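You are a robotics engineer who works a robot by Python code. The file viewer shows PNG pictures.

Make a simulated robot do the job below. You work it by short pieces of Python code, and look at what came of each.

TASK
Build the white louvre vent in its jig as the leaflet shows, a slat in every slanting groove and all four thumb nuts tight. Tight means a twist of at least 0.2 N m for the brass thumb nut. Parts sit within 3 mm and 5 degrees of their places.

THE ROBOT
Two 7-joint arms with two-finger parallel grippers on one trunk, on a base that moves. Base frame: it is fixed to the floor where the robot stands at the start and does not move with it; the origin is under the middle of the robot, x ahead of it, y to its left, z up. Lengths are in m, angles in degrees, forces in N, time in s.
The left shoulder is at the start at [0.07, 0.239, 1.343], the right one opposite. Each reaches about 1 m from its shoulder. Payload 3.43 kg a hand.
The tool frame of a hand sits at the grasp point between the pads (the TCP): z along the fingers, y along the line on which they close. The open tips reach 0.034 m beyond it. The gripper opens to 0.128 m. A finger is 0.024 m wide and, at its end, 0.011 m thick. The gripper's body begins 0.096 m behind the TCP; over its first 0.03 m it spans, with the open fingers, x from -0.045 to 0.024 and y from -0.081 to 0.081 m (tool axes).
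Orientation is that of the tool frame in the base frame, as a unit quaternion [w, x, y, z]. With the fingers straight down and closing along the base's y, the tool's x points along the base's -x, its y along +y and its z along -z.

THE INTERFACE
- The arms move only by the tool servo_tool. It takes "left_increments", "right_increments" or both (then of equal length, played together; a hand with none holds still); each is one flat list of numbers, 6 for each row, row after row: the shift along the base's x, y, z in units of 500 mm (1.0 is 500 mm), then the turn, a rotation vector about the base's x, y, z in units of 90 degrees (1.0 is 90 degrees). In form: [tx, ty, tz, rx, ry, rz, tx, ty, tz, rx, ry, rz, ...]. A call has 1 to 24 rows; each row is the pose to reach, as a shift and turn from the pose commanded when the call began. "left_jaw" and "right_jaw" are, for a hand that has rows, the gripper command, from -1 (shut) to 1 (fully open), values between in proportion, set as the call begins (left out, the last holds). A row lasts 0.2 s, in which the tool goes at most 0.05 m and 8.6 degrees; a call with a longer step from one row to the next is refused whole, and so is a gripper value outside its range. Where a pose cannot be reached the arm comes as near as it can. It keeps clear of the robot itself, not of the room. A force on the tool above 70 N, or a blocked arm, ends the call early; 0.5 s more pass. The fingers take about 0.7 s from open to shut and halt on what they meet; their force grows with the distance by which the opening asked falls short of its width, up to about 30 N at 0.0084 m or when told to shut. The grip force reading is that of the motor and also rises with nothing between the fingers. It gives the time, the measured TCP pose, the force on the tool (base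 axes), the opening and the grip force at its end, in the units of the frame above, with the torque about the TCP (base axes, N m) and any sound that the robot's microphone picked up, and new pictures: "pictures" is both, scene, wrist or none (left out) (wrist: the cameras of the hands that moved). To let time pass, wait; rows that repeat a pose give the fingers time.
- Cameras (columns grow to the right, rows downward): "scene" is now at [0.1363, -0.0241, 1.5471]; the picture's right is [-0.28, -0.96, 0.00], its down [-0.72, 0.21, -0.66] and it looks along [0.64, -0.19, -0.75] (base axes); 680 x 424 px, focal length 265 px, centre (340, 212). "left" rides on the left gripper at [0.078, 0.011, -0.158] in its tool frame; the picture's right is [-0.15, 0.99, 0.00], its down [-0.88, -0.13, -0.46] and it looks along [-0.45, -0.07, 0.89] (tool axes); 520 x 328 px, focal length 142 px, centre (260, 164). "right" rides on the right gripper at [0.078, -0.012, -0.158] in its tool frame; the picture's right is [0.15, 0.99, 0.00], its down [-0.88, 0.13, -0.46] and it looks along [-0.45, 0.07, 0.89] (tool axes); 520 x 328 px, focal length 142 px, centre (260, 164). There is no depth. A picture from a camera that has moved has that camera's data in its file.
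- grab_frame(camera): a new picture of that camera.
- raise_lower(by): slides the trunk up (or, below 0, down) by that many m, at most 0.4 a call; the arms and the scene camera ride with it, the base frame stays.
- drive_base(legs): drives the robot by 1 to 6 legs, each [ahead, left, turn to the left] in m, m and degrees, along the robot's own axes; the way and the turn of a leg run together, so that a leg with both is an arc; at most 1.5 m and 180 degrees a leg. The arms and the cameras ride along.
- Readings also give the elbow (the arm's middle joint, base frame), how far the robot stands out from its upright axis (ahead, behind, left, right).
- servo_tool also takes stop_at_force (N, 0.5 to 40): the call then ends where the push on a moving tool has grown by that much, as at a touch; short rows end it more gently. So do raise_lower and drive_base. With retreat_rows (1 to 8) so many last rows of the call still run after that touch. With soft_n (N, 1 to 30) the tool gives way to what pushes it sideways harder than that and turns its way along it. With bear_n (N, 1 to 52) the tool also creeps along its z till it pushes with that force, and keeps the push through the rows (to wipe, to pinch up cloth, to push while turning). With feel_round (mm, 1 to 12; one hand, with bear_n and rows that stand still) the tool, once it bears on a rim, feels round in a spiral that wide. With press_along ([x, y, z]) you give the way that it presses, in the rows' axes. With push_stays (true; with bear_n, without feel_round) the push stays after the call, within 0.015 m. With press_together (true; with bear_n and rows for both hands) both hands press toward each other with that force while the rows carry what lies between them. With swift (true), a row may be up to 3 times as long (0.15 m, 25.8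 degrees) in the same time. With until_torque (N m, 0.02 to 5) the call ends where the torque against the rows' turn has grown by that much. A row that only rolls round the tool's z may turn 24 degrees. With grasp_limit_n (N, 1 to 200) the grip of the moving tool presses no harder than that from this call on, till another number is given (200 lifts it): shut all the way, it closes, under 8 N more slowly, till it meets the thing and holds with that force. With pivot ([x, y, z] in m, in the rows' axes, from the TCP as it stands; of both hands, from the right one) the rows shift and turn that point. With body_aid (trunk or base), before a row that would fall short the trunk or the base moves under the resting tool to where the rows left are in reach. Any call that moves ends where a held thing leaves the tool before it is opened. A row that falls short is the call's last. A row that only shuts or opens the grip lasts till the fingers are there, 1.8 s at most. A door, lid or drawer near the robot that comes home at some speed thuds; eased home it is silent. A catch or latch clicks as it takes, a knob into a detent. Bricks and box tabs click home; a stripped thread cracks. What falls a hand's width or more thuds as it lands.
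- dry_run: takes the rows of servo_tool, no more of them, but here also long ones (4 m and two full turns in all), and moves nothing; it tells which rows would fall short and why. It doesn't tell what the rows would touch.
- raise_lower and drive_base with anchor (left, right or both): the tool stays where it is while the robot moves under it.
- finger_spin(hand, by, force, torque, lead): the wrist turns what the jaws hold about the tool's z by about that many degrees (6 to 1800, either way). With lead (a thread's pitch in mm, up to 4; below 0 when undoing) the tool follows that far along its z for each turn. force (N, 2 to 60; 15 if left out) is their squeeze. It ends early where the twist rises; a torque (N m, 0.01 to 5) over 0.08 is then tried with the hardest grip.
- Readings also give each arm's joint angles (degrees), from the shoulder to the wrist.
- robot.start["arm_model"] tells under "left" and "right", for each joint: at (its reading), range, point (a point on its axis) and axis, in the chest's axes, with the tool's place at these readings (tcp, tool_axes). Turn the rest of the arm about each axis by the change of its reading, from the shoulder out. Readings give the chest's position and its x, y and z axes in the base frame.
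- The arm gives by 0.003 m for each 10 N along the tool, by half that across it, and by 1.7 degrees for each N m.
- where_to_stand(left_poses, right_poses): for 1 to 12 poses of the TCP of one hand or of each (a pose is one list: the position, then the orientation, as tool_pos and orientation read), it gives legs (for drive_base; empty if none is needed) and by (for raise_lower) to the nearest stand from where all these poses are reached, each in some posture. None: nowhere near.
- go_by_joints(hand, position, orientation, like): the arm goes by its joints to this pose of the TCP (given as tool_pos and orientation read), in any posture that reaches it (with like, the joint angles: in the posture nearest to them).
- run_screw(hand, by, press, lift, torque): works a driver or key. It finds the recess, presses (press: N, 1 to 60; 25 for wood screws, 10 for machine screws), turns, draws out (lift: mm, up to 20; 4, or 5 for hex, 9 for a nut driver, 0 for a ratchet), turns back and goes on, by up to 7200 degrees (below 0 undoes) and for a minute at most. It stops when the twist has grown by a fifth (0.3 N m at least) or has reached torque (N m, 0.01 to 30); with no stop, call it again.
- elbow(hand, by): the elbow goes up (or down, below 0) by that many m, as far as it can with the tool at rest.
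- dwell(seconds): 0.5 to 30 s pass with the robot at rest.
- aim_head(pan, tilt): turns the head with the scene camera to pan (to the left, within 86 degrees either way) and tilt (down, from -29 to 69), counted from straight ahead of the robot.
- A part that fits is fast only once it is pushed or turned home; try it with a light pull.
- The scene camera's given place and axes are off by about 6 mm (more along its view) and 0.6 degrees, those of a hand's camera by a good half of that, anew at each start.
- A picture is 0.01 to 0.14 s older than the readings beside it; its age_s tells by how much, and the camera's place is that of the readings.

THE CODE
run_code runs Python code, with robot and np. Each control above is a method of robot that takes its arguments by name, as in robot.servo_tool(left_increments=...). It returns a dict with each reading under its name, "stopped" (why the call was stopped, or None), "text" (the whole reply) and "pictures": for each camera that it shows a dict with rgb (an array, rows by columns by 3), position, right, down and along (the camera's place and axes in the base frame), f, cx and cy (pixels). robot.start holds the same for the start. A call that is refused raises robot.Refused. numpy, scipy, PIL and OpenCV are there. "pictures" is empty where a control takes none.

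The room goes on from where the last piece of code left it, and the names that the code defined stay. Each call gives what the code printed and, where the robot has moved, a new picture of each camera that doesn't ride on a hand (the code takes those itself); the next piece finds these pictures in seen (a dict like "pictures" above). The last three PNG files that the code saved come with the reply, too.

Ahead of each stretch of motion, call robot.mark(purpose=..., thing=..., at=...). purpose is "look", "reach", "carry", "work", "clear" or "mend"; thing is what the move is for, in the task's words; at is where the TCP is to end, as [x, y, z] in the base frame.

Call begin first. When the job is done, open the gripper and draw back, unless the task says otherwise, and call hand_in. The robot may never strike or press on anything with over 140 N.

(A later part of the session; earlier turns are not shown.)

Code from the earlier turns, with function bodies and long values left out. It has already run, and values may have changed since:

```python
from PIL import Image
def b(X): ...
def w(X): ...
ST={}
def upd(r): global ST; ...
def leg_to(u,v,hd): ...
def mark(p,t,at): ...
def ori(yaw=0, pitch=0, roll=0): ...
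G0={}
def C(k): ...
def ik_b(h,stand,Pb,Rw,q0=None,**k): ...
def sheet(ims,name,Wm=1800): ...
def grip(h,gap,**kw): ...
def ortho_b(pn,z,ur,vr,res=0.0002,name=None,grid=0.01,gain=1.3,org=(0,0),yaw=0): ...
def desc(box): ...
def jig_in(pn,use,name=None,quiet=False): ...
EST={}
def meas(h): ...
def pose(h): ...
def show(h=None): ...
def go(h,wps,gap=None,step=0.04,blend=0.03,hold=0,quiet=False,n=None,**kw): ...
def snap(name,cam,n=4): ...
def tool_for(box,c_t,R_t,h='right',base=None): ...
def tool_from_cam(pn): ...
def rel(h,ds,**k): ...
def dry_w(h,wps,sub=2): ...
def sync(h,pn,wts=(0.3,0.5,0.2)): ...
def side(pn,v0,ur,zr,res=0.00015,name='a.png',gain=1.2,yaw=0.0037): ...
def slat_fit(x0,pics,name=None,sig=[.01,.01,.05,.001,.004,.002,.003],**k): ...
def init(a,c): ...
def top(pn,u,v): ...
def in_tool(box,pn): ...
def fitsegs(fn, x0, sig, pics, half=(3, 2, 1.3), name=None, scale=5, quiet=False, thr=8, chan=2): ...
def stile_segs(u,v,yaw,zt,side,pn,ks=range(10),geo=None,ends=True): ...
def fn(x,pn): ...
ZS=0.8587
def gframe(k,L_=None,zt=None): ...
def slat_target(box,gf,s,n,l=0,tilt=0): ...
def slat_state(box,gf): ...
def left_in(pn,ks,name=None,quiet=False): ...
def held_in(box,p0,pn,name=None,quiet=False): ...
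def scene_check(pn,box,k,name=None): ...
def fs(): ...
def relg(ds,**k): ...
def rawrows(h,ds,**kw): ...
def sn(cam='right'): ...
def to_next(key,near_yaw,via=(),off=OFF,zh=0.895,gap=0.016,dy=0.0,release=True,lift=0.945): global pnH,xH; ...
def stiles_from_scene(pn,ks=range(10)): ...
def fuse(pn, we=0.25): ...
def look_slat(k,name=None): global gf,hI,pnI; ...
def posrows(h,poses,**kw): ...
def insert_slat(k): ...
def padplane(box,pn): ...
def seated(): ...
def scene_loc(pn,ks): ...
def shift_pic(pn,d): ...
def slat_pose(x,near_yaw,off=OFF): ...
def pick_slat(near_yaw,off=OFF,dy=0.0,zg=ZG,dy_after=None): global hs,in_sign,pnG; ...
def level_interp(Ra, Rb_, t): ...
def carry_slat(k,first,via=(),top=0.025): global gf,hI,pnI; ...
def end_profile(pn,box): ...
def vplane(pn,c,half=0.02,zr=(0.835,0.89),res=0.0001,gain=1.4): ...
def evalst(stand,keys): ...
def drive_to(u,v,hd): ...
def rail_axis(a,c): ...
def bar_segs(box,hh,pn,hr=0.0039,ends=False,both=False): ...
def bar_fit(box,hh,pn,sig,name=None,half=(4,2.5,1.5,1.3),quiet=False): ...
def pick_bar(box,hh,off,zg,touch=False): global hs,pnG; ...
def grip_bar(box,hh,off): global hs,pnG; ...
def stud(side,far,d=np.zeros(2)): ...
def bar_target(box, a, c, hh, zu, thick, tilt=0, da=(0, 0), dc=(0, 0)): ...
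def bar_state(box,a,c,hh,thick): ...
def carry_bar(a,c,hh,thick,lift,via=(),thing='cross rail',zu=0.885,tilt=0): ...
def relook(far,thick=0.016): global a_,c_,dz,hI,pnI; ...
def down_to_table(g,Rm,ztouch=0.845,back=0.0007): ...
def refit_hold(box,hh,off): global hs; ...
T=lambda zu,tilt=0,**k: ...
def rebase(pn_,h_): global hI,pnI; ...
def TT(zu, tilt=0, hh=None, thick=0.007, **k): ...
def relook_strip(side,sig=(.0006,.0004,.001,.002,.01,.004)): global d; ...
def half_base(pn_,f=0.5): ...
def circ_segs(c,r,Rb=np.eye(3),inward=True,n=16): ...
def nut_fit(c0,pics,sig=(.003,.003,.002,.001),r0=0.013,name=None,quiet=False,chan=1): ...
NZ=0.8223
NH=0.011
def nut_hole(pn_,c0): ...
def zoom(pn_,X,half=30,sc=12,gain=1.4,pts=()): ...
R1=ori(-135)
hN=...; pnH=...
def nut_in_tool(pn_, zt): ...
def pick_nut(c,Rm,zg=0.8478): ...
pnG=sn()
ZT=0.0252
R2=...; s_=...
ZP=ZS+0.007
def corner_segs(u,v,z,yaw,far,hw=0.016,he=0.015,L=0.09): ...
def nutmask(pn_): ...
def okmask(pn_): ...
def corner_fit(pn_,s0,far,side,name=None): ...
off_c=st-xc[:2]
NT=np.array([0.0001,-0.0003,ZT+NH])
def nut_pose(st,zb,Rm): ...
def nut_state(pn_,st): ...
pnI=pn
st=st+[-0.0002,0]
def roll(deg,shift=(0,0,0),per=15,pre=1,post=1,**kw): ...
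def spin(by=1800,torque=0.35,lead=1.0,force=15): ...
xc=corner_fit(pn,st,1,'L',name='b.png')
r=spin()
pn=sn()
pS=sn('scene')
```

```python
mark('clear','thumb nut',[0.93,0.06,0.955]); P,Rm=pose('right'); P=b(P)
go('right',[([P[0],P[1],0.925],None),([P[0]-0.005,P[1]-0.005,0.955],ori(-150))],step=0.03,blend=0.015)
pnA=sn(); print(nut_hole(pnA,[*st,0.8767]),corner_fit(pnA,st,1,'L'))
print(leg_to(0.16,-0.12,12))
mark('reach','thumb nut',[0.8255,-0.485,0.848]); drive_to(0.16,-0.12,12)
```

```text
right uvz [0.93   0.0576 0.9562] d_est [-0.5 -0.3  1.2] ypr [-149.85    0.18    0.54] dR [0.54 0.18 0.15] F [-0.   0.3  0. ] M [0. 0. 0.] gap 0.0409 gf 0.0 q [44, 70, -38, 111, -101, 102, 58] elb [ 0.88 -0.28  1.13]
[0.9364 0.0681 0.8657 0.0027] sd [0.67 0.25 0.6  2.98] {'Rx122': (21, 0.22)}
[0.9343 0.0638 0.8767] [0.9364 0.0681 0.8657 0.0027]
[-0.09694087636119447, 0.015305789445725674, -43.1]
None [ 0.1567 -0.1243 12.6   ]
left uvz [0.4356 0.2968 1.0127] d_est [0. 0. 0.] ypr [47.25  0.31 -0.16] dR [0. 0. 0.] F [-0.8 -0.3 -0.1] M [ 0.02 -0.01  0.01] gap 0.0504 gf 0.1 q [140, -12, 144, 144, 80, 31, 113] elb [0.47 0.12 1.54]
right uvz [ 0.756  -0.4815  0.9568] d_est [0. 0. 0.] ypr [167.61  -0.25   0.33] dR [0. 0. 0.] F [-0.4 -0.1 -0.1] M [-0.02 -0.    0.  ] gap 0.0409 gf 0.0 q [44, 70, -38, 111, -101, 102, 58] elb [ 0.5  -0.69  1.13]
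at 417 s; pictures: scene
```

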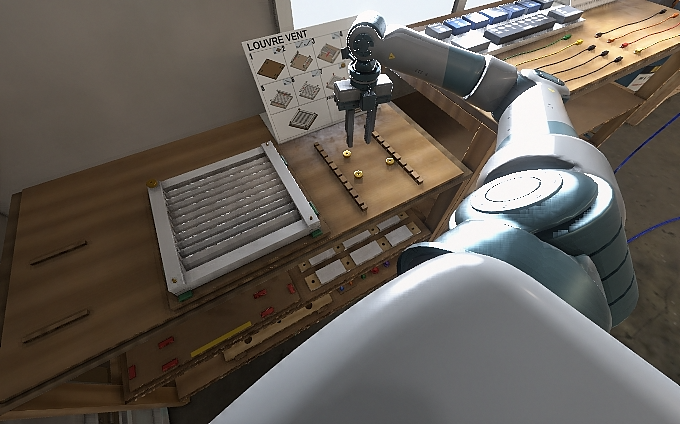

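```python
def hover_nut(g,yaw,via=(),gap=None):
    global pnH,hN,R1
    P,Rm=pose('right'); P=b(P); R1=ori(yaw); pts=[np.array(v,float) for v in via]+[np.array([g[0],g[1],0.905])]
    dd=np.cumsum([np.linalg.norm((p_-q_)[:2])+0.0 for p_,q_ in zip(pts,[P]+pts[:-1])]); dd/=dd[-1]
    wps=[(p_,level_interp(Rm,R1,t*0.97)) for p_,t in zip(pts,dd)]+[([g[0],g[1],0.864],R1)]
    t_=dry_w('right',wps,sub=3)
    if 'every row' not in t_: print(t_); return False
    mark('reach','thumb nut',[g[0],g[1],0.848]); go('right',wps,gap=gap,step=0.04,blend=0.018)
    pnH=sn(); x=nut_fit([*g,NZ],[pnH],sig=(.003,.003,.0001,.001),name='a.png'); h_=nut_hole(pnH,x[:3]); hN=(h_+x[:3])/2; print(h_, b(tool_from_cam(pnH)[0])); return np.linalg.norm(h_-x[:3])<0.001
pn=sn(); g2=nut_hole(pn,[0.8255,-0.485,NZ]); print(g2)
if np.linalg.norm(g2[:2]-[0.8255,-0.485])<0.004 and hover_nut(g2[:2],-170): r=pick_nut(hN,R1)
```

```text
[ 0.8254 -0.4843  0.8223]
right uvz [ 0.8252 -0.4843  0.8628] d_est [-0.2  0.  -1.2] ypr [-170.18   -0.21    0.15] dR [ 0.15 -0.21 -0.18] F [ 0.1 -1.1 -0.3] M [0.01 0.   0.01] gap 0.0409 gf 0.0 q [44, 61, -44, 94, -110, 95, 26] elb [ 0.53 -0.65  1.08]
[ 0.8254 -0.4861  0.8223  0.0135] sd [0.22 0.29 0.1  0.17] {'Rx124': (35, 0.18)}
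[ 0.8257 -0.4864  0.8223] [ 0.8256 -0.4841  0.8632]
right uvz [ 0.8251 -0.4854  0.8468] d_est [-0.6  1.2 -1. ] ypr [-170.18   -0.32    0.16] dR [ 0.16 -0.32 -0.18] F [-0.6  0.4 -0.6] M [-0.01 -0.01 -0.01] gap 0.0409 gf 0.1 q [43, 61, -44, 93, -111, 93, 25] elb [ 0.53 -0.65  1.08]
before grip [-0.0002 -0.0006  0.0255] [-0.0003 -0.0006  0.0255] 0.013445742150627186 [ 0.827  -0.4866  0.8481]
at 420 s; pictures: scene, a.png
```

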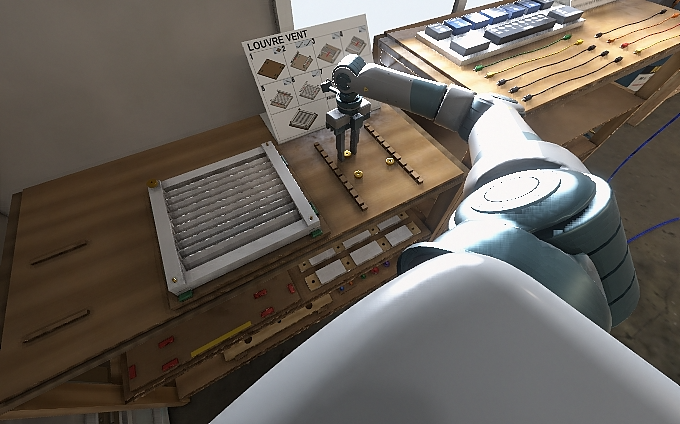

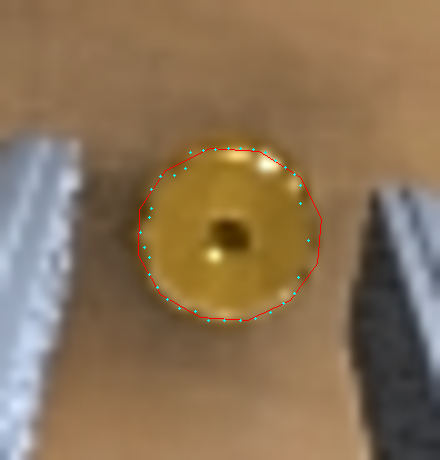

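```python
def carry_nut(side,far,yaw,zt):
    global pnG,ZT,NT,R2,pnI,s_,xc
    grip('right',0); show('right'); pnG=sn(); ZT=zt; nt=nut_in_tool(pnG,ZT); print(nt); NT=np.array([(nt[0][0]+nt[1][0])/2,-0.0003,ZT+NH])
    if not 0.022<ST['right_finger_gap']<0.028: return False
    EST['right']=fuse(pnG,we=0.3); P,Rm=pose('right'); P=b(P); s_=stud(side,far)+[0.0002,0.0]; R2=ori(yaw)
    A_=np.array([P[0],P[1],0.90]); B_=np.array([s_[0],s_[1],0.952]); L=np.linalg.norm((B_-A_)[:2]); f=min(0.45,0.11/L); M_=A_+(B_-A_)*f; M_[2]=0.952
    wps=[(A_,Rm),(M_,level_interp(Rm,R2,f+0.05)),(B_,R2)]
    t_=dry_w('right',wps,sub=3)
    if 'every row' not in t_: print(t_); return False
    mark('carry','thumb nut',[s_[0],s_[1],0.909]); go('right',wps,step=0.04,blend=0.03)
    pnI=sn(); xc=corner_fit(pnI,s_,far,side,name='b.png'); print(s_,b(tool_from_cam(pnI)[0]))
    ortho_b(pnI,ZP,(round(s_[0],3)-0.022,round(s_[0],3)+0.022),(round(s_[1],3)-0.022,round(s_[1],3)+0.022),res=0.00005,name='a.png',grid=0.002,gain=1.1); return True
carry_nut('R',1,-125,0.0252)
```

```text
right uvz [ 0.8256 -0.4856  0.8469] d_est [-0.1  1.1 -0.9] ypr [-169.83    0.24    0.08] dR [0.08 0.24 0.17] F [-0.5 -0.9  0.3] M [-0.01 -0.03 -0.02] gap 0.0257 gf 29.8 q [43, 60, -44, 92, -111, 94, 25] elb [ 0.53 -0.66  1.08]
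(array([0.0008, 0.0006, 0.0252]), array([0.0008, 0.0004, 0.0252]), np.float64(0.013736732450003439))
right uvz [ 0.9364 -0.2655  0.9519] d_est [ 1.1 -1.6 -0.1] ypr [-125.24   -0.39    0.23] dR [ 0.23 -0.39 -0.24] F [-0.3  0.2  0.5] M [ 0.01  0.03 -0.01] gap 0.0257 gf 29.5 q [72, 35, -61, 73, -110, 102, -10] elb [ 0.67 -0.48  1.13]
[ 0.9379 -0.263   0.8657  0.0028] sd [0.3  0.27 0.6  2.79] {'Rx127': (44, 0.12)}
[ 0.9353 -0.2639] [ 0.9364 -0.2637  0.953 ]
at 424 s; pictures: scene, b.png, a.png
```

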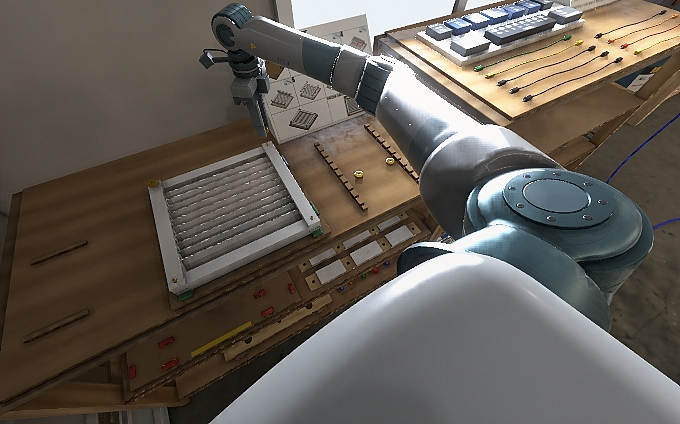

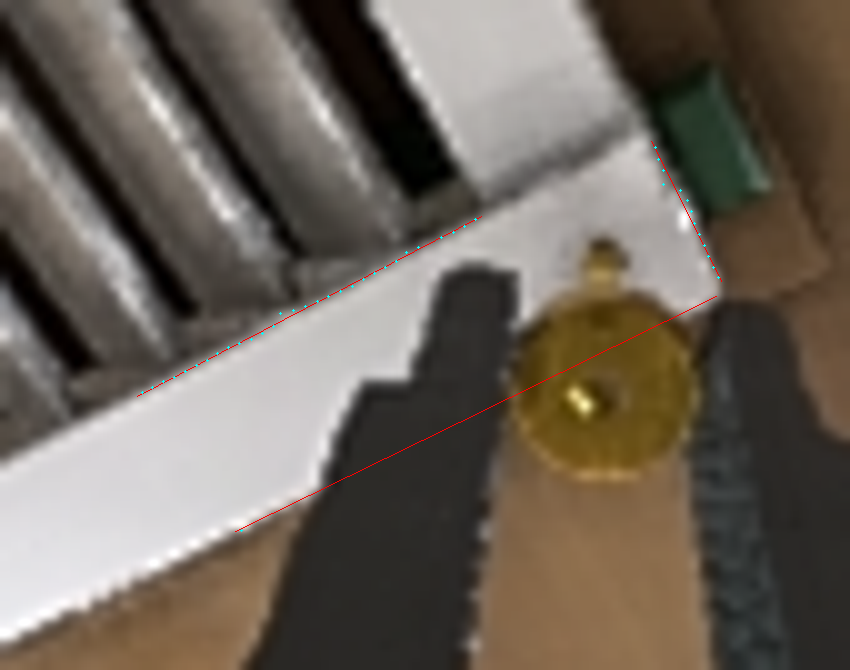

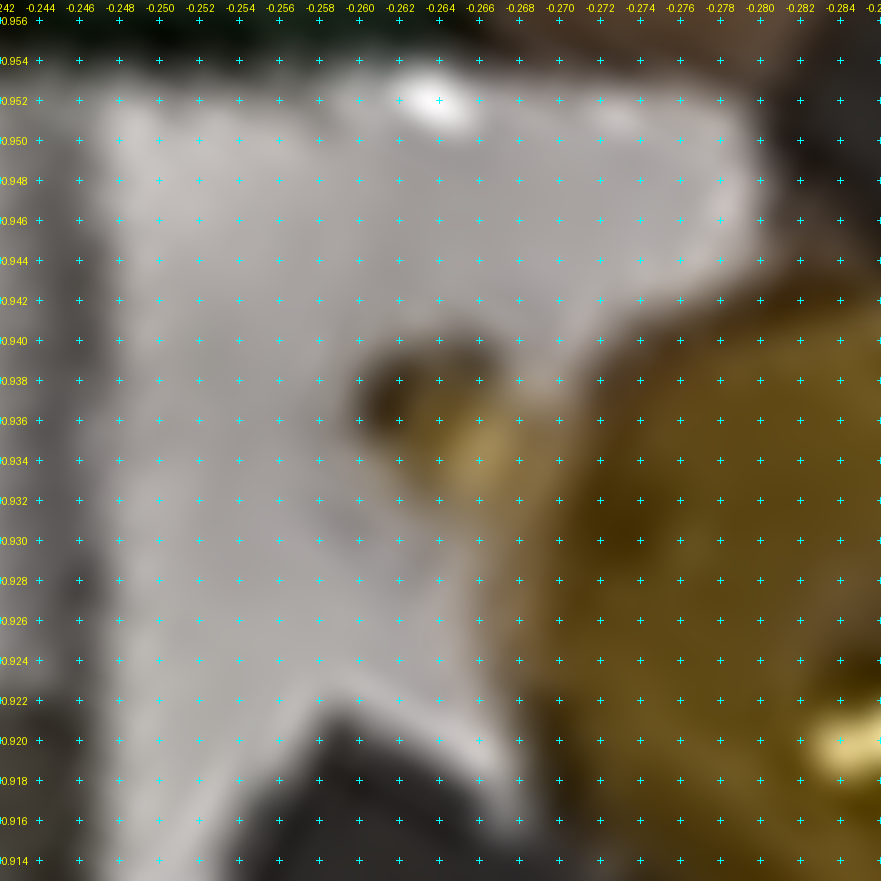

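```python
def held_view(pns,zt=0.0252):
    ims=[]
    for p_ in pns:
        Pt,Rt=tool_from_cam(p_); an=np.linspace(0,2*np.pi,24,endpoint=False)
        pts=[b(Pt+Rt@np.array([0.013*np.cos(t),-0.0003+0.013*np.sin(t),zt])) for t in an]+[b(Pt+Rt@np.array([0,-0.0003,zt]))]
        ims.append(zoom(p_,pts[-1],half=14,sc=20,gain=1.3,pts=pts))
    sheet(ims,'a.png')
held_view(['Rx113','Rx114','Rx115','Rx125',pnG,pnI])
```

```text
at 424 s; pictures: a.png
```

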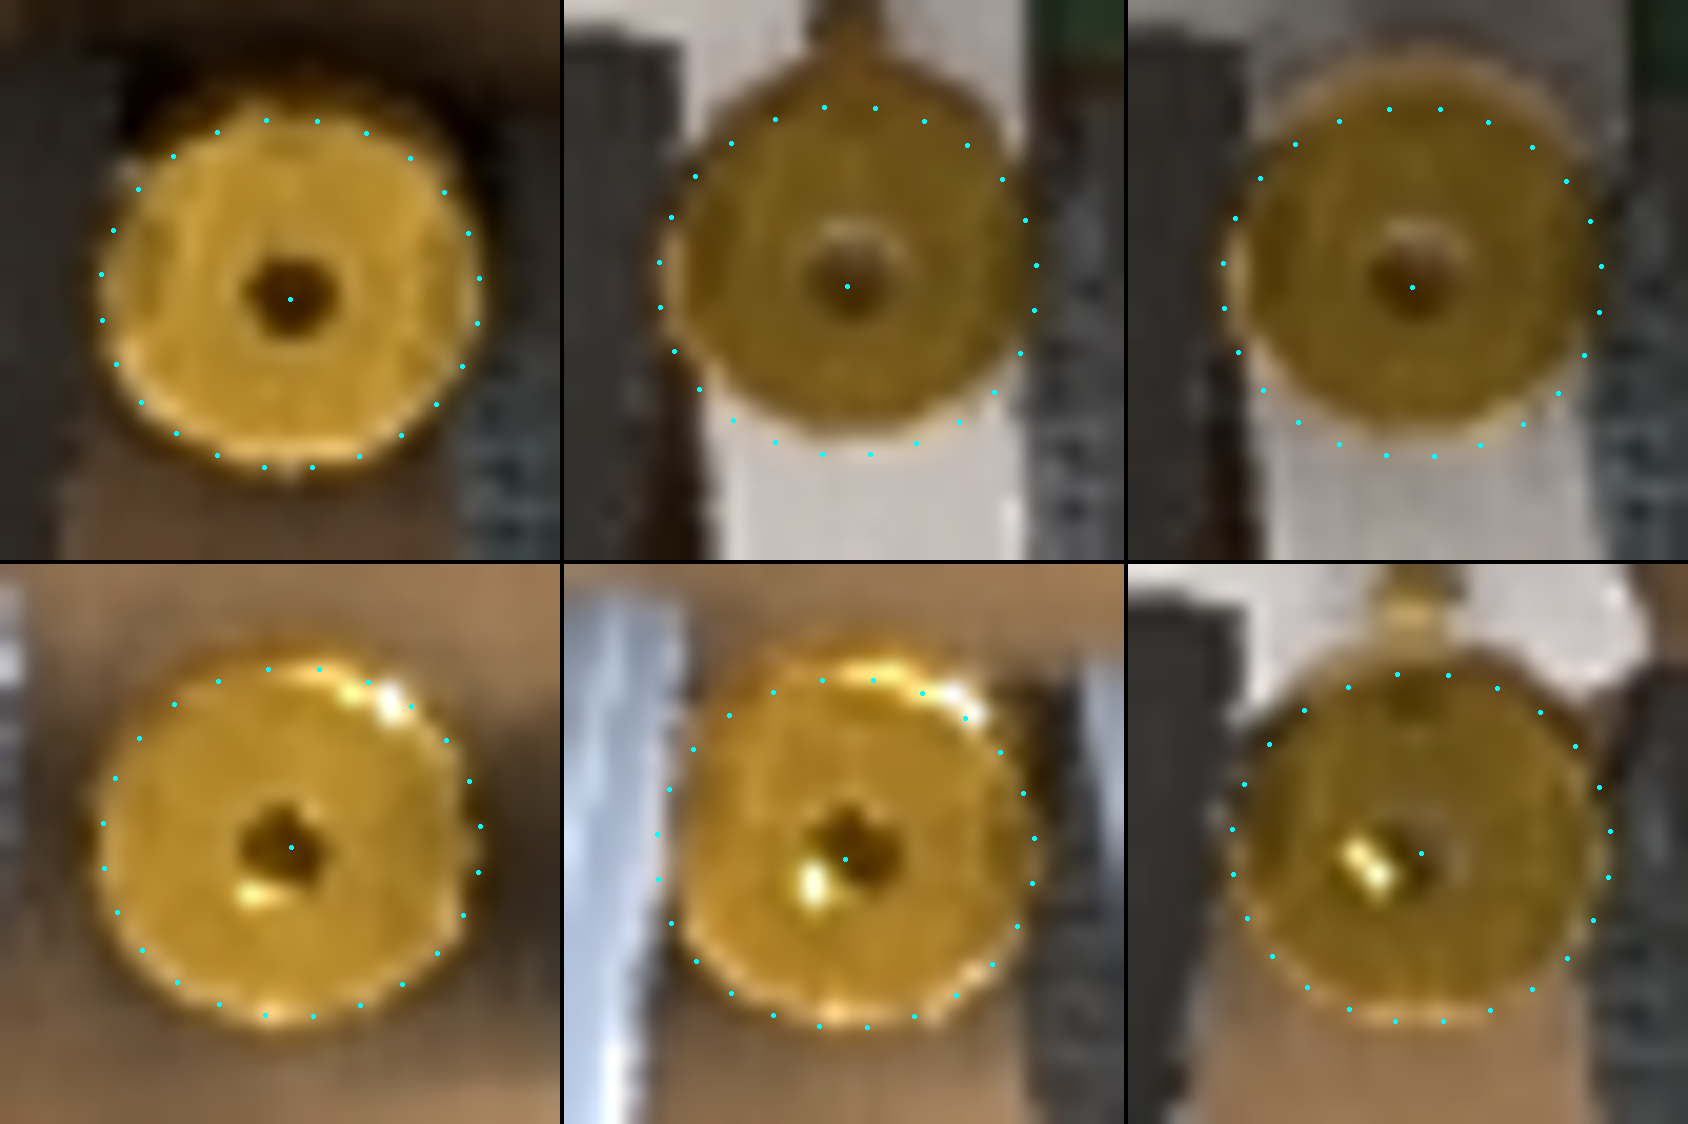

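```python
def set_nut(side,far,st0):
    global st,off_c,pnI,xc
    st=np.array(st0); off_c=st-xc[:2]; half_base(pnI)
    go('right',[nut_pose(st,0.883,R2)],step=0.018)
    pn=sn(); xc=corner_fit(pn,st-off_c,far,side,name='b.png'); st=xc[:2]+off_c; nut_state(pn,st); pnI=pn
def touch_nut(side,far):
    half_base(pnI)
    r_=posrows('right',[nut_pose(st,z,R2) for z in (0.8815,0.880,0.8785,0.877,0.8755,0.874,0.8725,0.871,0.8695)],stop_at_force=3)
    pn=sn(); x_=corner_fit(pn,st-off_c,far,side,name='b.png'); nut_state(pn,x_[:2]+off_c); return r_
NT=np.array([0.0002,-0.0003,ZT+NH])
set_nut('R',1,[0.9363,-0.2640])
```

```text
right uvz [ 0.9358 -0.2661  0.9191] d_est [-0.6 -1.7 -0.1] ypr [-124.98   -0.06   -0.1 ] dR [-0.1  -0.06  0.02] F [-0.5 -0.1 -0.7] M [-0.04  0.02 -0.02] gap 0.0257 gf 30.2 q [70, 34, -62, 72, -112, 99, -11] elb [ 0.67 -0.48  1.12]
[ 0.9382 -0.2642  0.8657  0.0028] sd [0.28 0.3  0.6  2.9 ] {'Rx128': (32, 0.1)}
nut bottom - stud (mm) [-2.1  0.6] z 0.8828 z by reading 0.8829 F [-0.5 -0.1 -0.7] M [-0.04  0.02 -0.02]
at 425 s; pictures: scene, b.png
```

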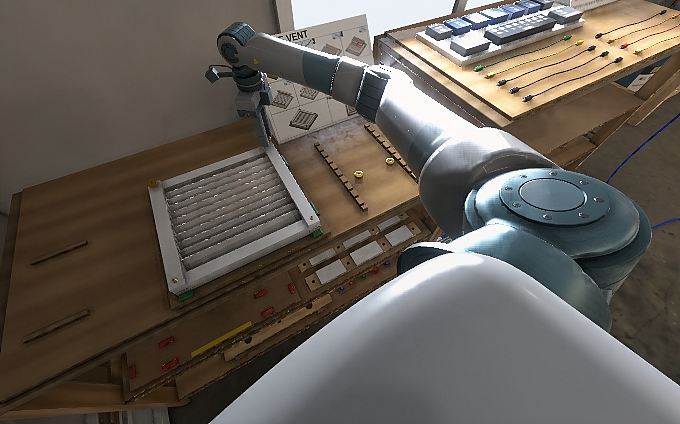

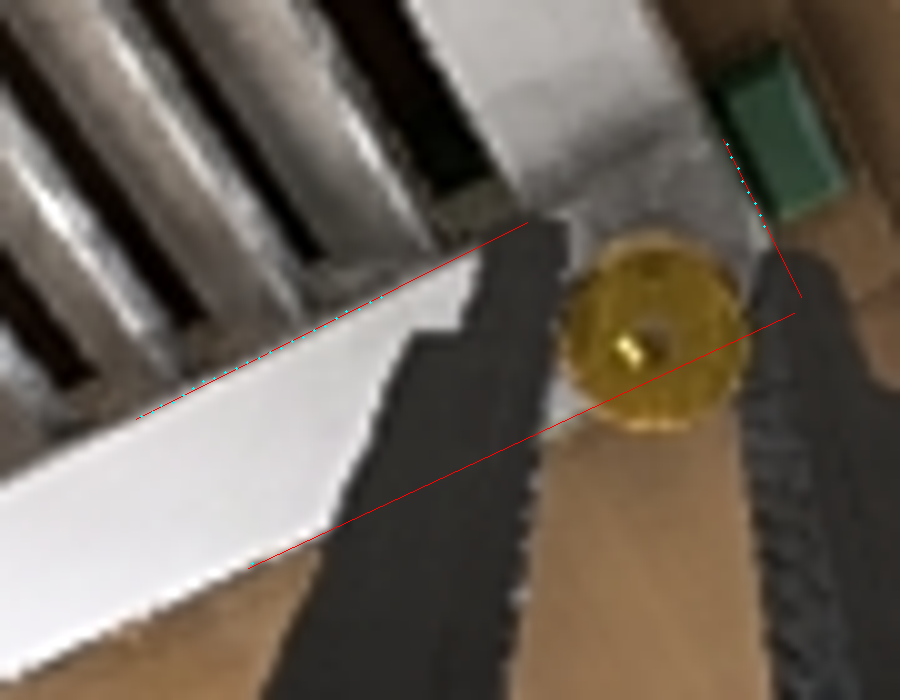

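```python
def rail_u(pn_,far,v0,v1,name=None):
    u0=(stud('L',far)[0]+stud('R',far)[0])/2; cu=b(C(pn_)['position'])[0]
    def fn(x,p_):
        S=[]
        for sg in (-1,1):
            if (cu-u0)*sg<0.0155 or True: S.append(([x[0]+sg*0.015-0.0035*(v0+0.1),v0,ZS],[x[0]+sg*0.015-0.0035*(v1+0.1),v1,ZS],[-sg,0,0]))
        S=np.array(S); return S[:,0],S[:,1],S[:,2]
    out=[]
    for k_ in (0,1):
        f1=lambda x,p_:tuple(a[k_:k_+1] for a in fn(x,p_))
        out.append(fitsegs(f1,[u0],[.003],[pn_],half=(2.5,1.5,1.3),quiet=True)[0])
    return np.array(out)
for p_ in ('Rx127','Rx128'): print(p_,rail_u(p_,1,-0.235,-0.17), b(tool_from_cam(p_)[0]), b(C(p_)['position']))
ims=[]
for p_ in ('Rx127','Rx128'):
    ortho_b(p_,ZS,(0.90,0.975),(-0.28,-0.19),res=0.0001,name='t.png',grid=0.005,gain=1.1); ims.append(Image.open('t.png').copy())
sheet(ims,'a.png',Wm=1900)
```

```text
Rx127 [0.9349 0.9362] [ 0.9364 -0.2637  0.953 ] [ 0.9696 -0.1955  1.1073]
Rx128 [0.9343 0.9349] [ 0.9346 -0.2649  0.919 ] [ 0.9685 -0.1957  1.0727]
at 425 s; pictures: t.png, a.png
```

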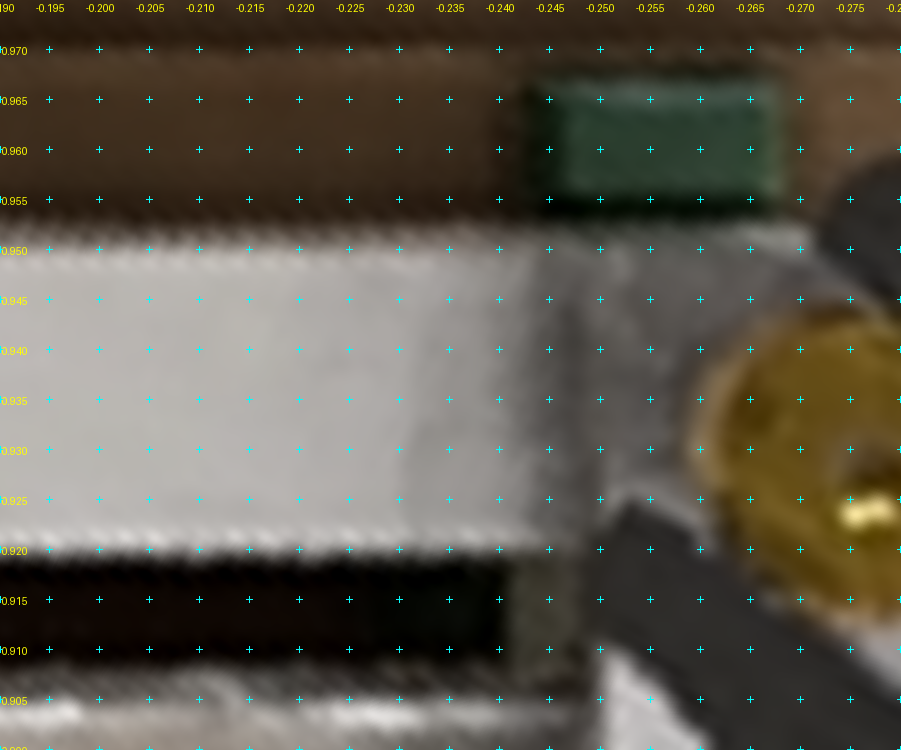

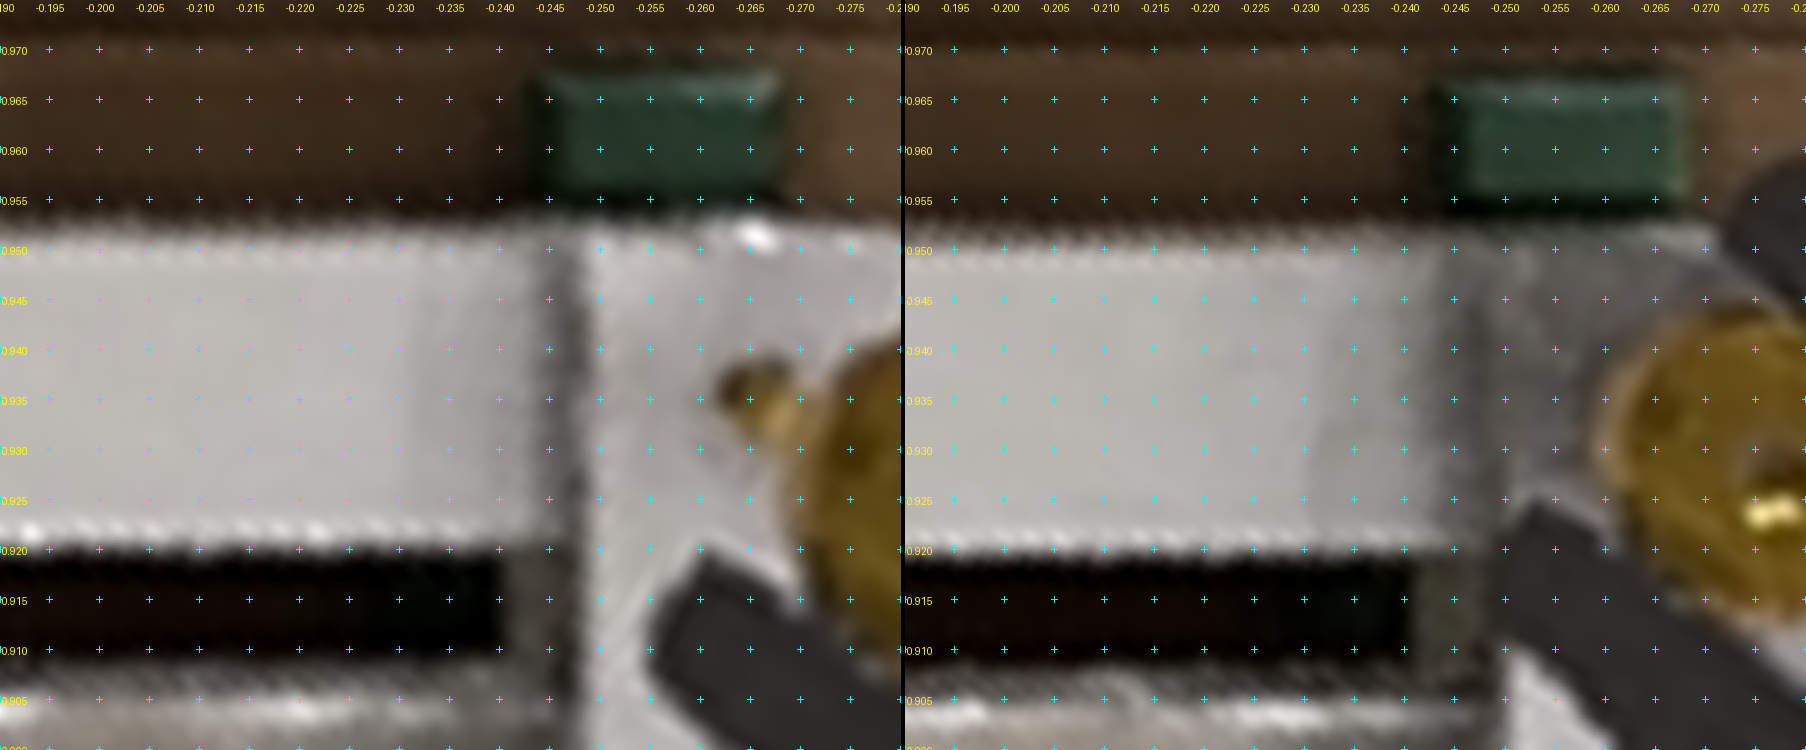

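```python
st=np.array([0.9354,-0.2652]); off_c=st-xc[:2]
r=touch_nut('R',1); print(ST["right joints allow a turn about the tool's z of"])
```

```text
right uvz [ 0.9368 -0.2665  0.9136] d_est [ 1.3 -0.9  7.9] ypr [-124.83   -0.06   -0.1 ] dR [-0.1  -0.06  0.17] F [-1.4 -0.4  0.9] M [0.03 0.   0.03] gap 0.0257 gf 29.9 q [69, 34, -62, 71, -112, 99, -11] elb [ 0.67 -0.48  1.12]
["stopped in row 6 (right hand): the force on the tool changed by as much as was asked; the commanded pose now lies on the row's line, as far along as the tool got"]
[ 0.9393 -0.2636  0.8657  0.003 ] sd [0.29 0.3  0.6  2.9 ] {'Rx129': (32, 0.05)}
nut bottom - stud (mm) [1.2 0. ] z 0.879 z by reading 0.8774 F [-1.4 -0.4  0.9] M [0.03 0.   0.03]
[190.0, -160.0]
at 427 s; pictures: scene, b.png
```

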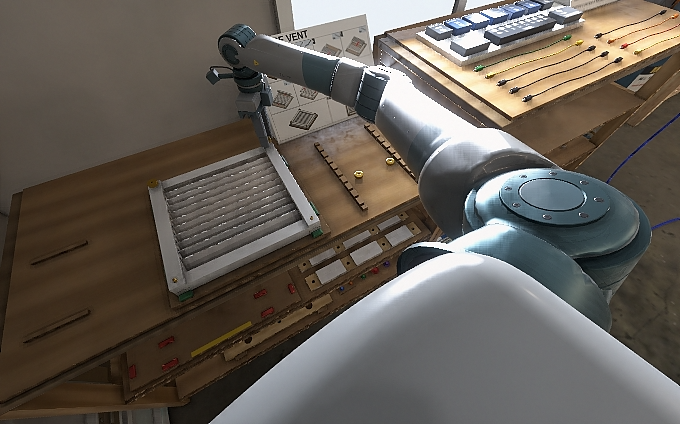

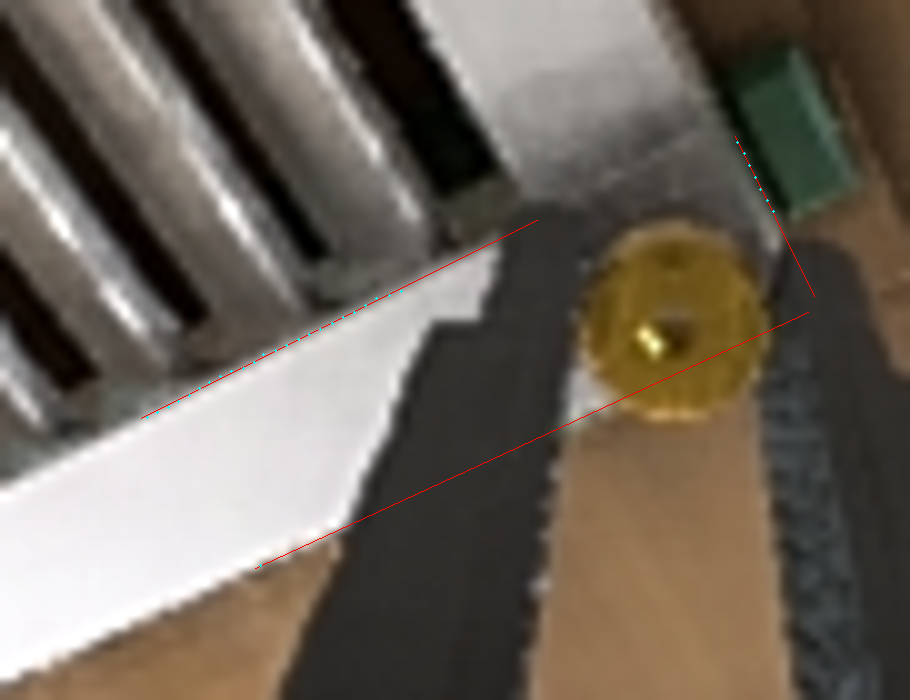

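```python
pS=sn('scene'); Pt,Rt=meas('right')
pts=[b(Pt+Rt@np.array([x_,-0.012,z_])) for x_,z_ in [(0.078,-0.158),(0.10,-0.158),(0.12,-0.158),(0.14,-0.158),(0.12,-0.14),(0.12,-0.18),(0,-0.158)]]
sheet([zoom(pS,pts[0],half=45,sc=11,gain=1.6,pts=pts)],'a.png')
BL,TL=G0['lfBL'],G0['lfTL']
for z_ in (0.87,0.93,1.0,1.03,1.06):
    e=BL+(TL-BL)*(z_-BL[2])/(TL[2]-BL[2]); print(z_,np.round(e,3),round(np.hypot(e[0]-0.9355,e[1]+0.265),3))
```

```text
0.87 [ 1.016 -0.309  0.87 ] 0.092
0.93 [ 1.051 -0.308  0.93 ] 0.124
1.0 [ 1.092 -0.308  1.   ] 0.162
1.03 [ 1.109 -0.308  1.03 ] 0.179
1.06 [ 1.127 -0.308  1.06 ] 0.196
at 427 s; pictures: a.png
```

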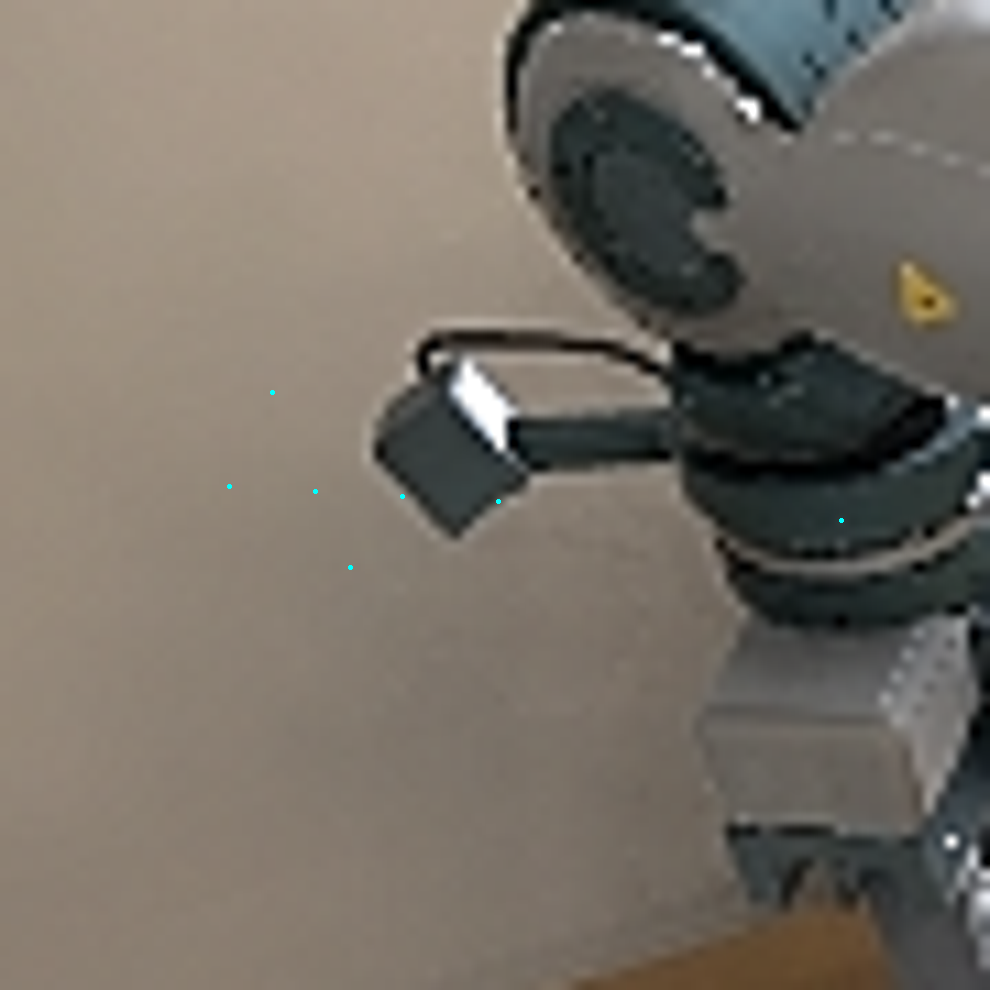

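```python
mark('work','thumb nut',[0.9355,-0.265,0.903])
r=roll(165,shift=(-0.0008,-0.0002,0),pre=2,bear_n=5,until_torque=0.15)
pn=sn(); nut_state(pn,st); held_view([pnI,pn])
```

```text
right uvz [ 0.9365 -0.2658  0.9082] d_est [0. 0. 0.] ypr [70.1  -0.34  0.12] dR [0. 0. 0.] F [2.6 4.  4. ] M [ 0.08 -0.02  0.07] gap 0.0255 gf 29.7 q [60, 29, -43, 72, -126, 108, 148] elb [ 0.66 -0.45  1.06]
["right joints allow a turn about the tool's z of: [30.0, -320.0]"]
nut bottom - stud (mm) [0.6 1.1] z 0.8717 z by reading 0.872 F [2.6 4.  4. ] M [ 0.08 -0.02  0.07]
at 430 s; pictures: scene, a.png
```

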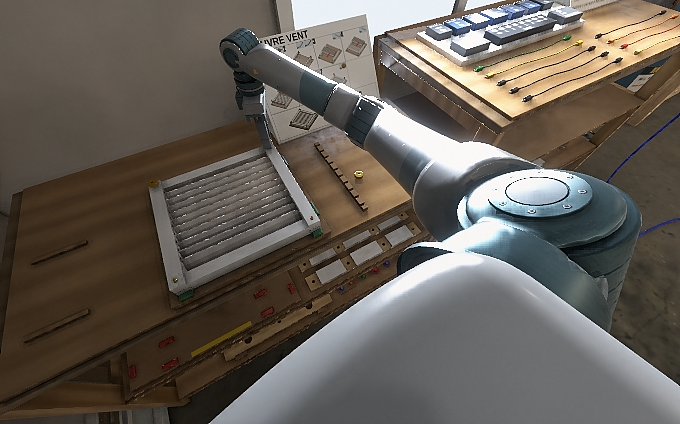

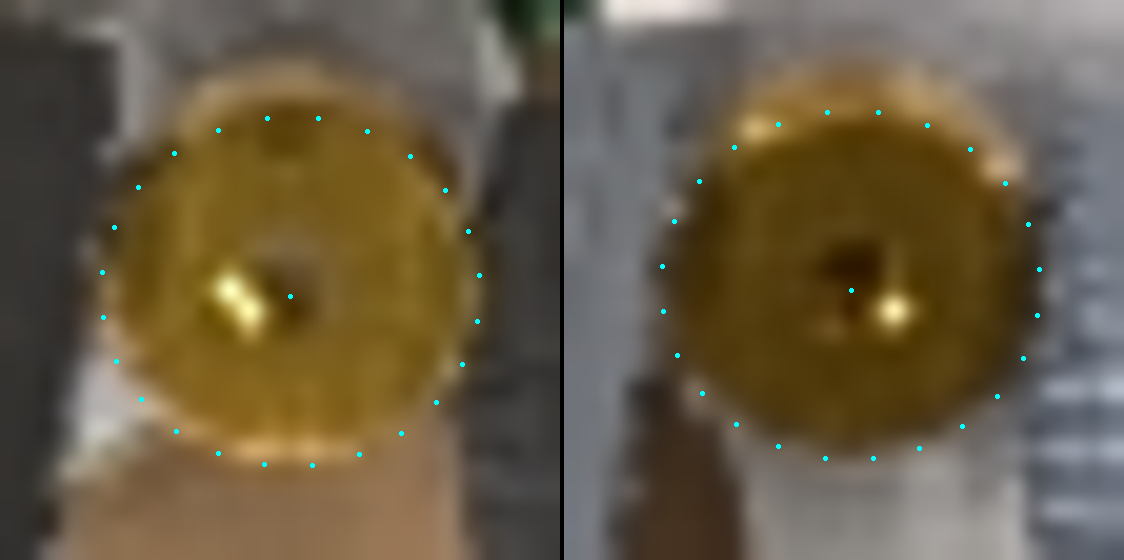

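```python
F=b(ST['right_contact_force']); sh=np.array([F[0],F[1],0])*0.00032
r=upd(robot.servo_tool(right_increments=[float(v) for v in w(sh)/0.5]+[0,0,0])); EST['right']=meas('right'); show('right')
r=spin(torque=0.28,lead=1.2)
pn=sn(); sheet([zoom(pn,[*st,0.877],half=40,sc=12,gain=1.2,pts=[[*st,0.8767]])],'a.png'); print(b(tool_from_cam(pn)[0]))
```

```text
right uvz [ 0.9366 -0.2657  0.9081] d_est [0. 0. 0.] ypr [69.68 -0.14 -0.18] dR [0. 0. 0.] F [-0.6  0.5  4. ] M [ 0.08 -0.05  0.04] gap 0.0255 gf 30.2 q [60, 29, -43, 71, -126, 108, 149] elb [ 0.66 -0.45  1.06]
right uvz [ 0.937  -0.264   0.9047] d_est [0. 0. 0.] ypr [59.84  0.19 -0.13] dR [0. 0. 0.] F [ 0.8  0.2 -0.1] M [ 0.02 -0.01  0.03] gap 0.0405 gf 0.0 q [68, 33, -60, 71, -114, 99, 163] elb [ 0.67 -0.47  1.1 ]
['clock: 496.0', 'fingers rolled: 1090.0', 'strokes: 7'] None
[ 0.9365 -0.2632  0.9044]
at 496 s; pictures: scene, a.png
```

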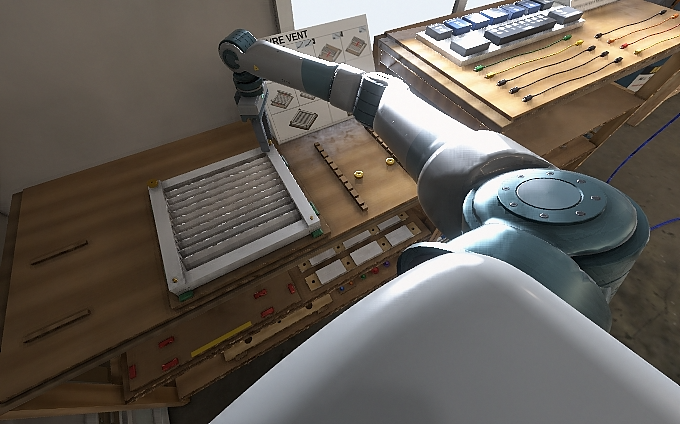

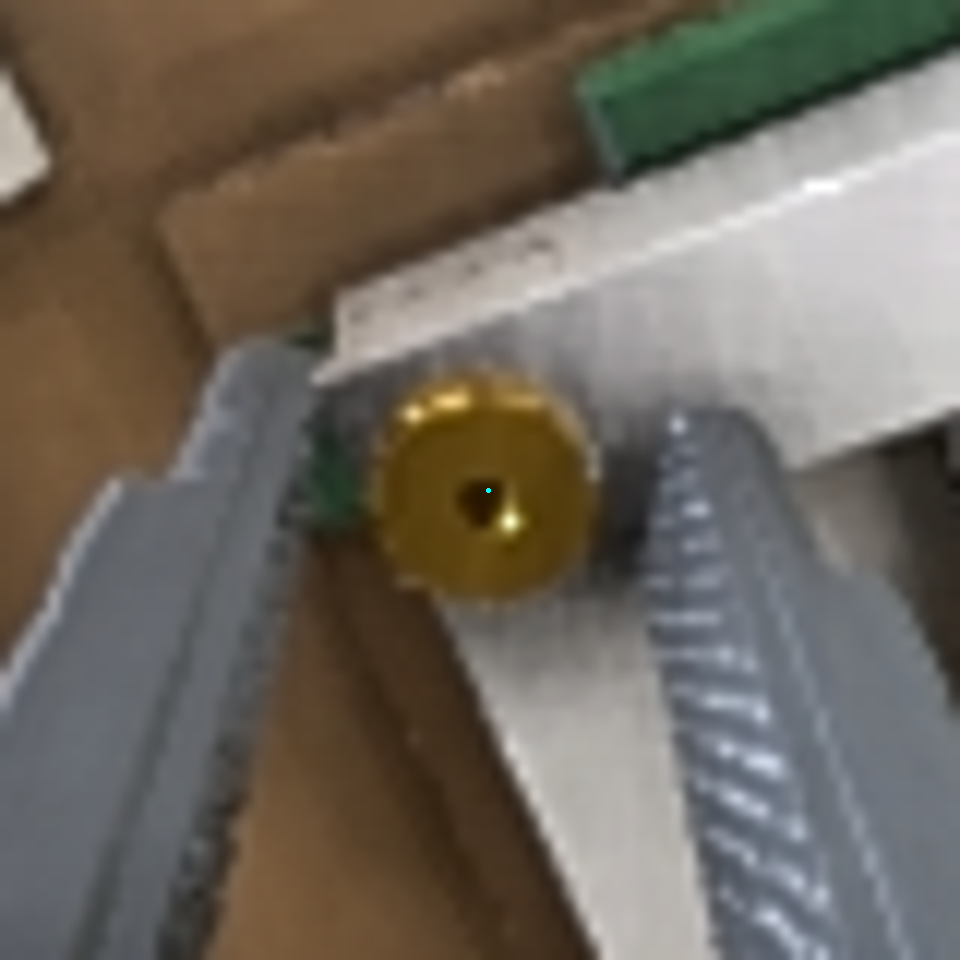

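```python
r=spin(torque=0.28,lead=1.2)
pn=sn(); pS=sn('scene'); sheet([zoom(pn,[*st,0.877],half=40,sc=11,gain=1.2,pts=[[*st,0.8767]]),zoom(pS,[*st,0.877],half=22,sc=20,gain=1.4,pts=[[*st,0.8657],[*st,0.8767]])],'a.png'); print(b(tool_from_cam(pn)[0]))
```

```text
right uvz [ 0.9357 -0.2651  0.9039] d_est [0. 0. 0.] ypr [-114.42    0.4    -0.43] dR [0. 0. 0.] F [ 0.1  0.1 -0.7] M [-0.02  0.02  0.02] gap 0.0397 gf 0.1 q [76, 36, -77, 71, -102, 91, -20] elb [ 0.68 -0.48  1.15]
['clock: 537.1', 'fingers rolled: 352.0', 'strokes: 5', 'stopped: the twist at the wrist rose to the torque asked for'] the twist at the wrist rose to the torque asked for
[ 0.936  -0.265   0.9045]
at 537 s; pictures: scene, a.png
```

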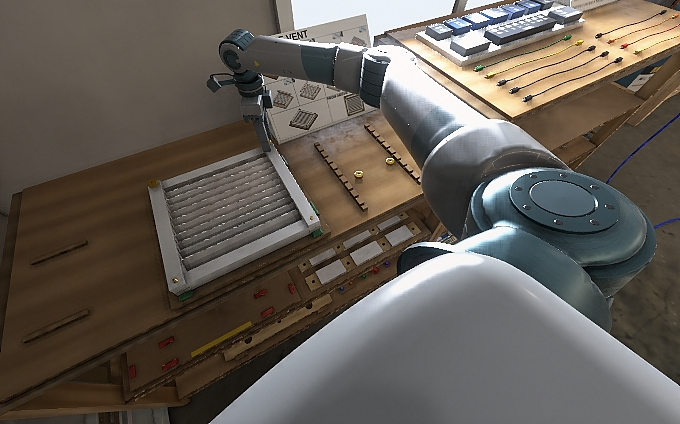

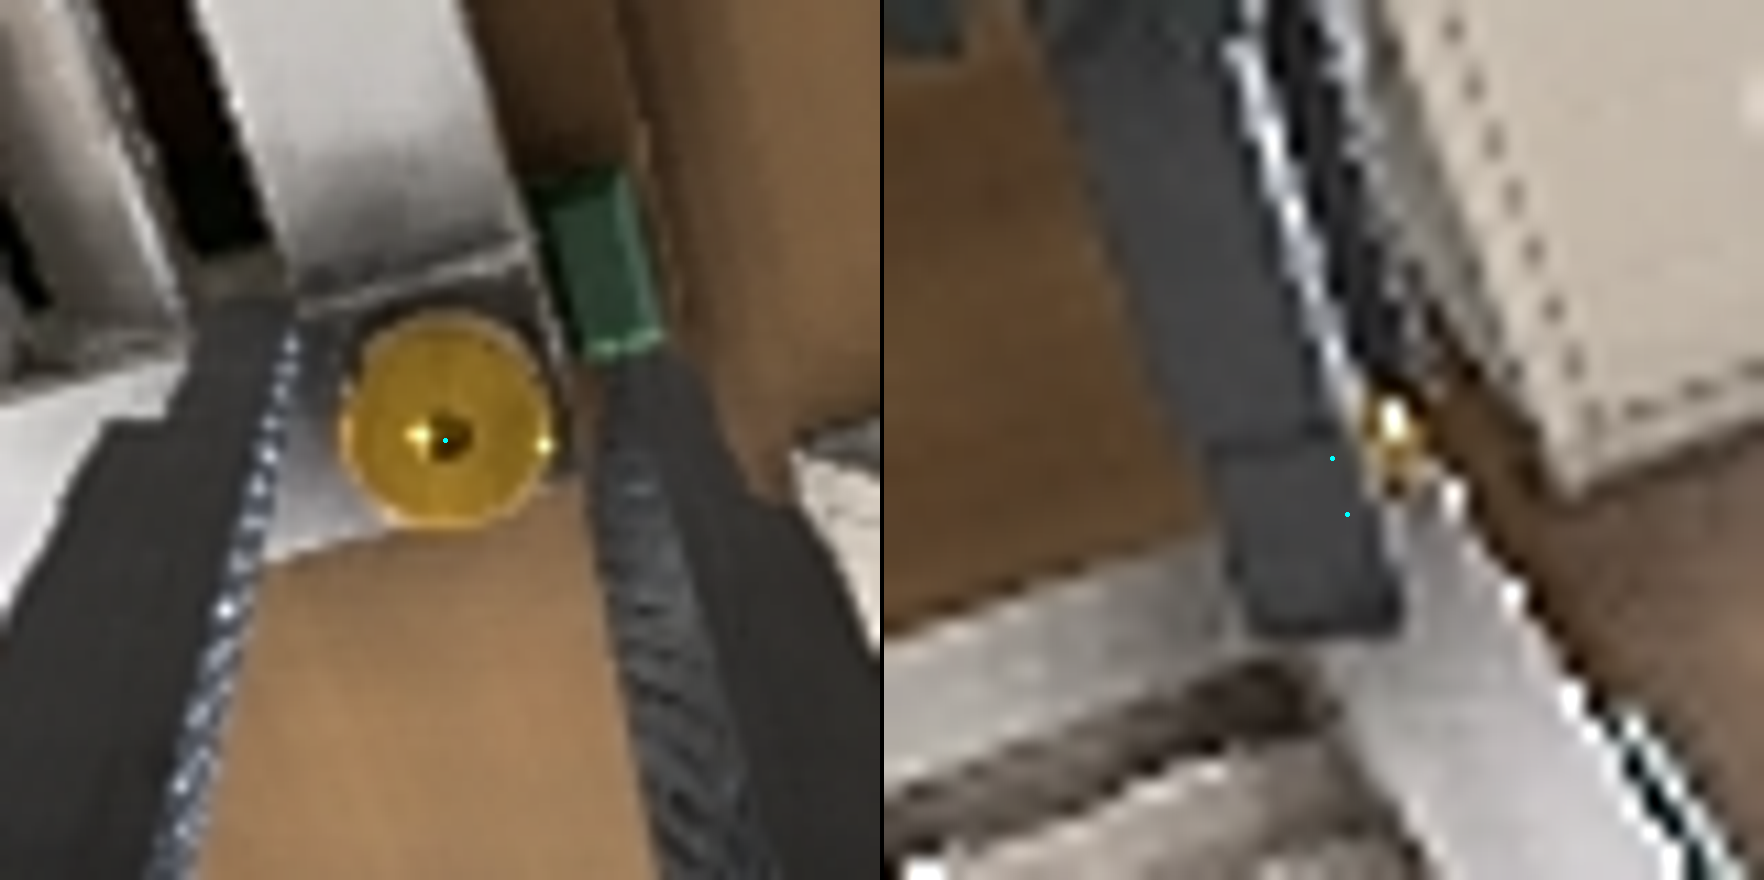

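```python
pnFR=pn; P=b(pose('right')[0]); mark('clear','thumb nut',[P[0],P[1],0.935])
g1=np.array([0.7312,-0.4705])
if hover_nut(g1,-100,via=[[P[0],P[1],0.935],[P[0]-0.08,P[1]-0.08,0.94]]): r=pick_nut(hN,R1)
sheet([zoom(pnH,[*g1,NZ],half=45,sc=10,gain=1.1)],'b.png')
```

```text
right uvz [ 0.7312 -0.4694  0.8614] d_est [ 0.   1.1 -2.6] ypr [-99.92  -0.17   0.16] dR [ 0.16 -0.17  0.08] F [-0.2  0.6  0.6] M [-0.03  0.02 -0.01] gap 0.0397 gf 0.1 q [61, 75, -76, 113, -103, 79, -29] elb [ 0.49 -0.71  1.17]
[ 0.731  -0.4704  0.8223  0.0133] sd [0.31 0.4  0.1  0.28] {'Rx135': (23, 0.21)}
[ 0.7314 -0.4698  0.8223] [ 0.7314 -0.4695  0.8613]
right uvz [ 0.733  -0.4705  0.8499] d_est [ 1.3 -0.4  2.1] ypr [-99.92  -0.08   0.08] dR [ 0.08 -0.08  0.08] F [ 0.6 -0.   0.1] M [-0.01 -0.03 -0.03] gap 0.0397 gf 0.0 q [60, 74, -77, 112, -104, 78, -29] elb [ 0.49 -0.7   1.16]
before grip [ 0.0013 -0.0014  0.0255] [ 0.0008 -0.0016  0.0255] 0.01336478350212563 [ 0.7328 -0.4711  0.851 ]
at 542 s; pictures: scene, a.png, b.png
```

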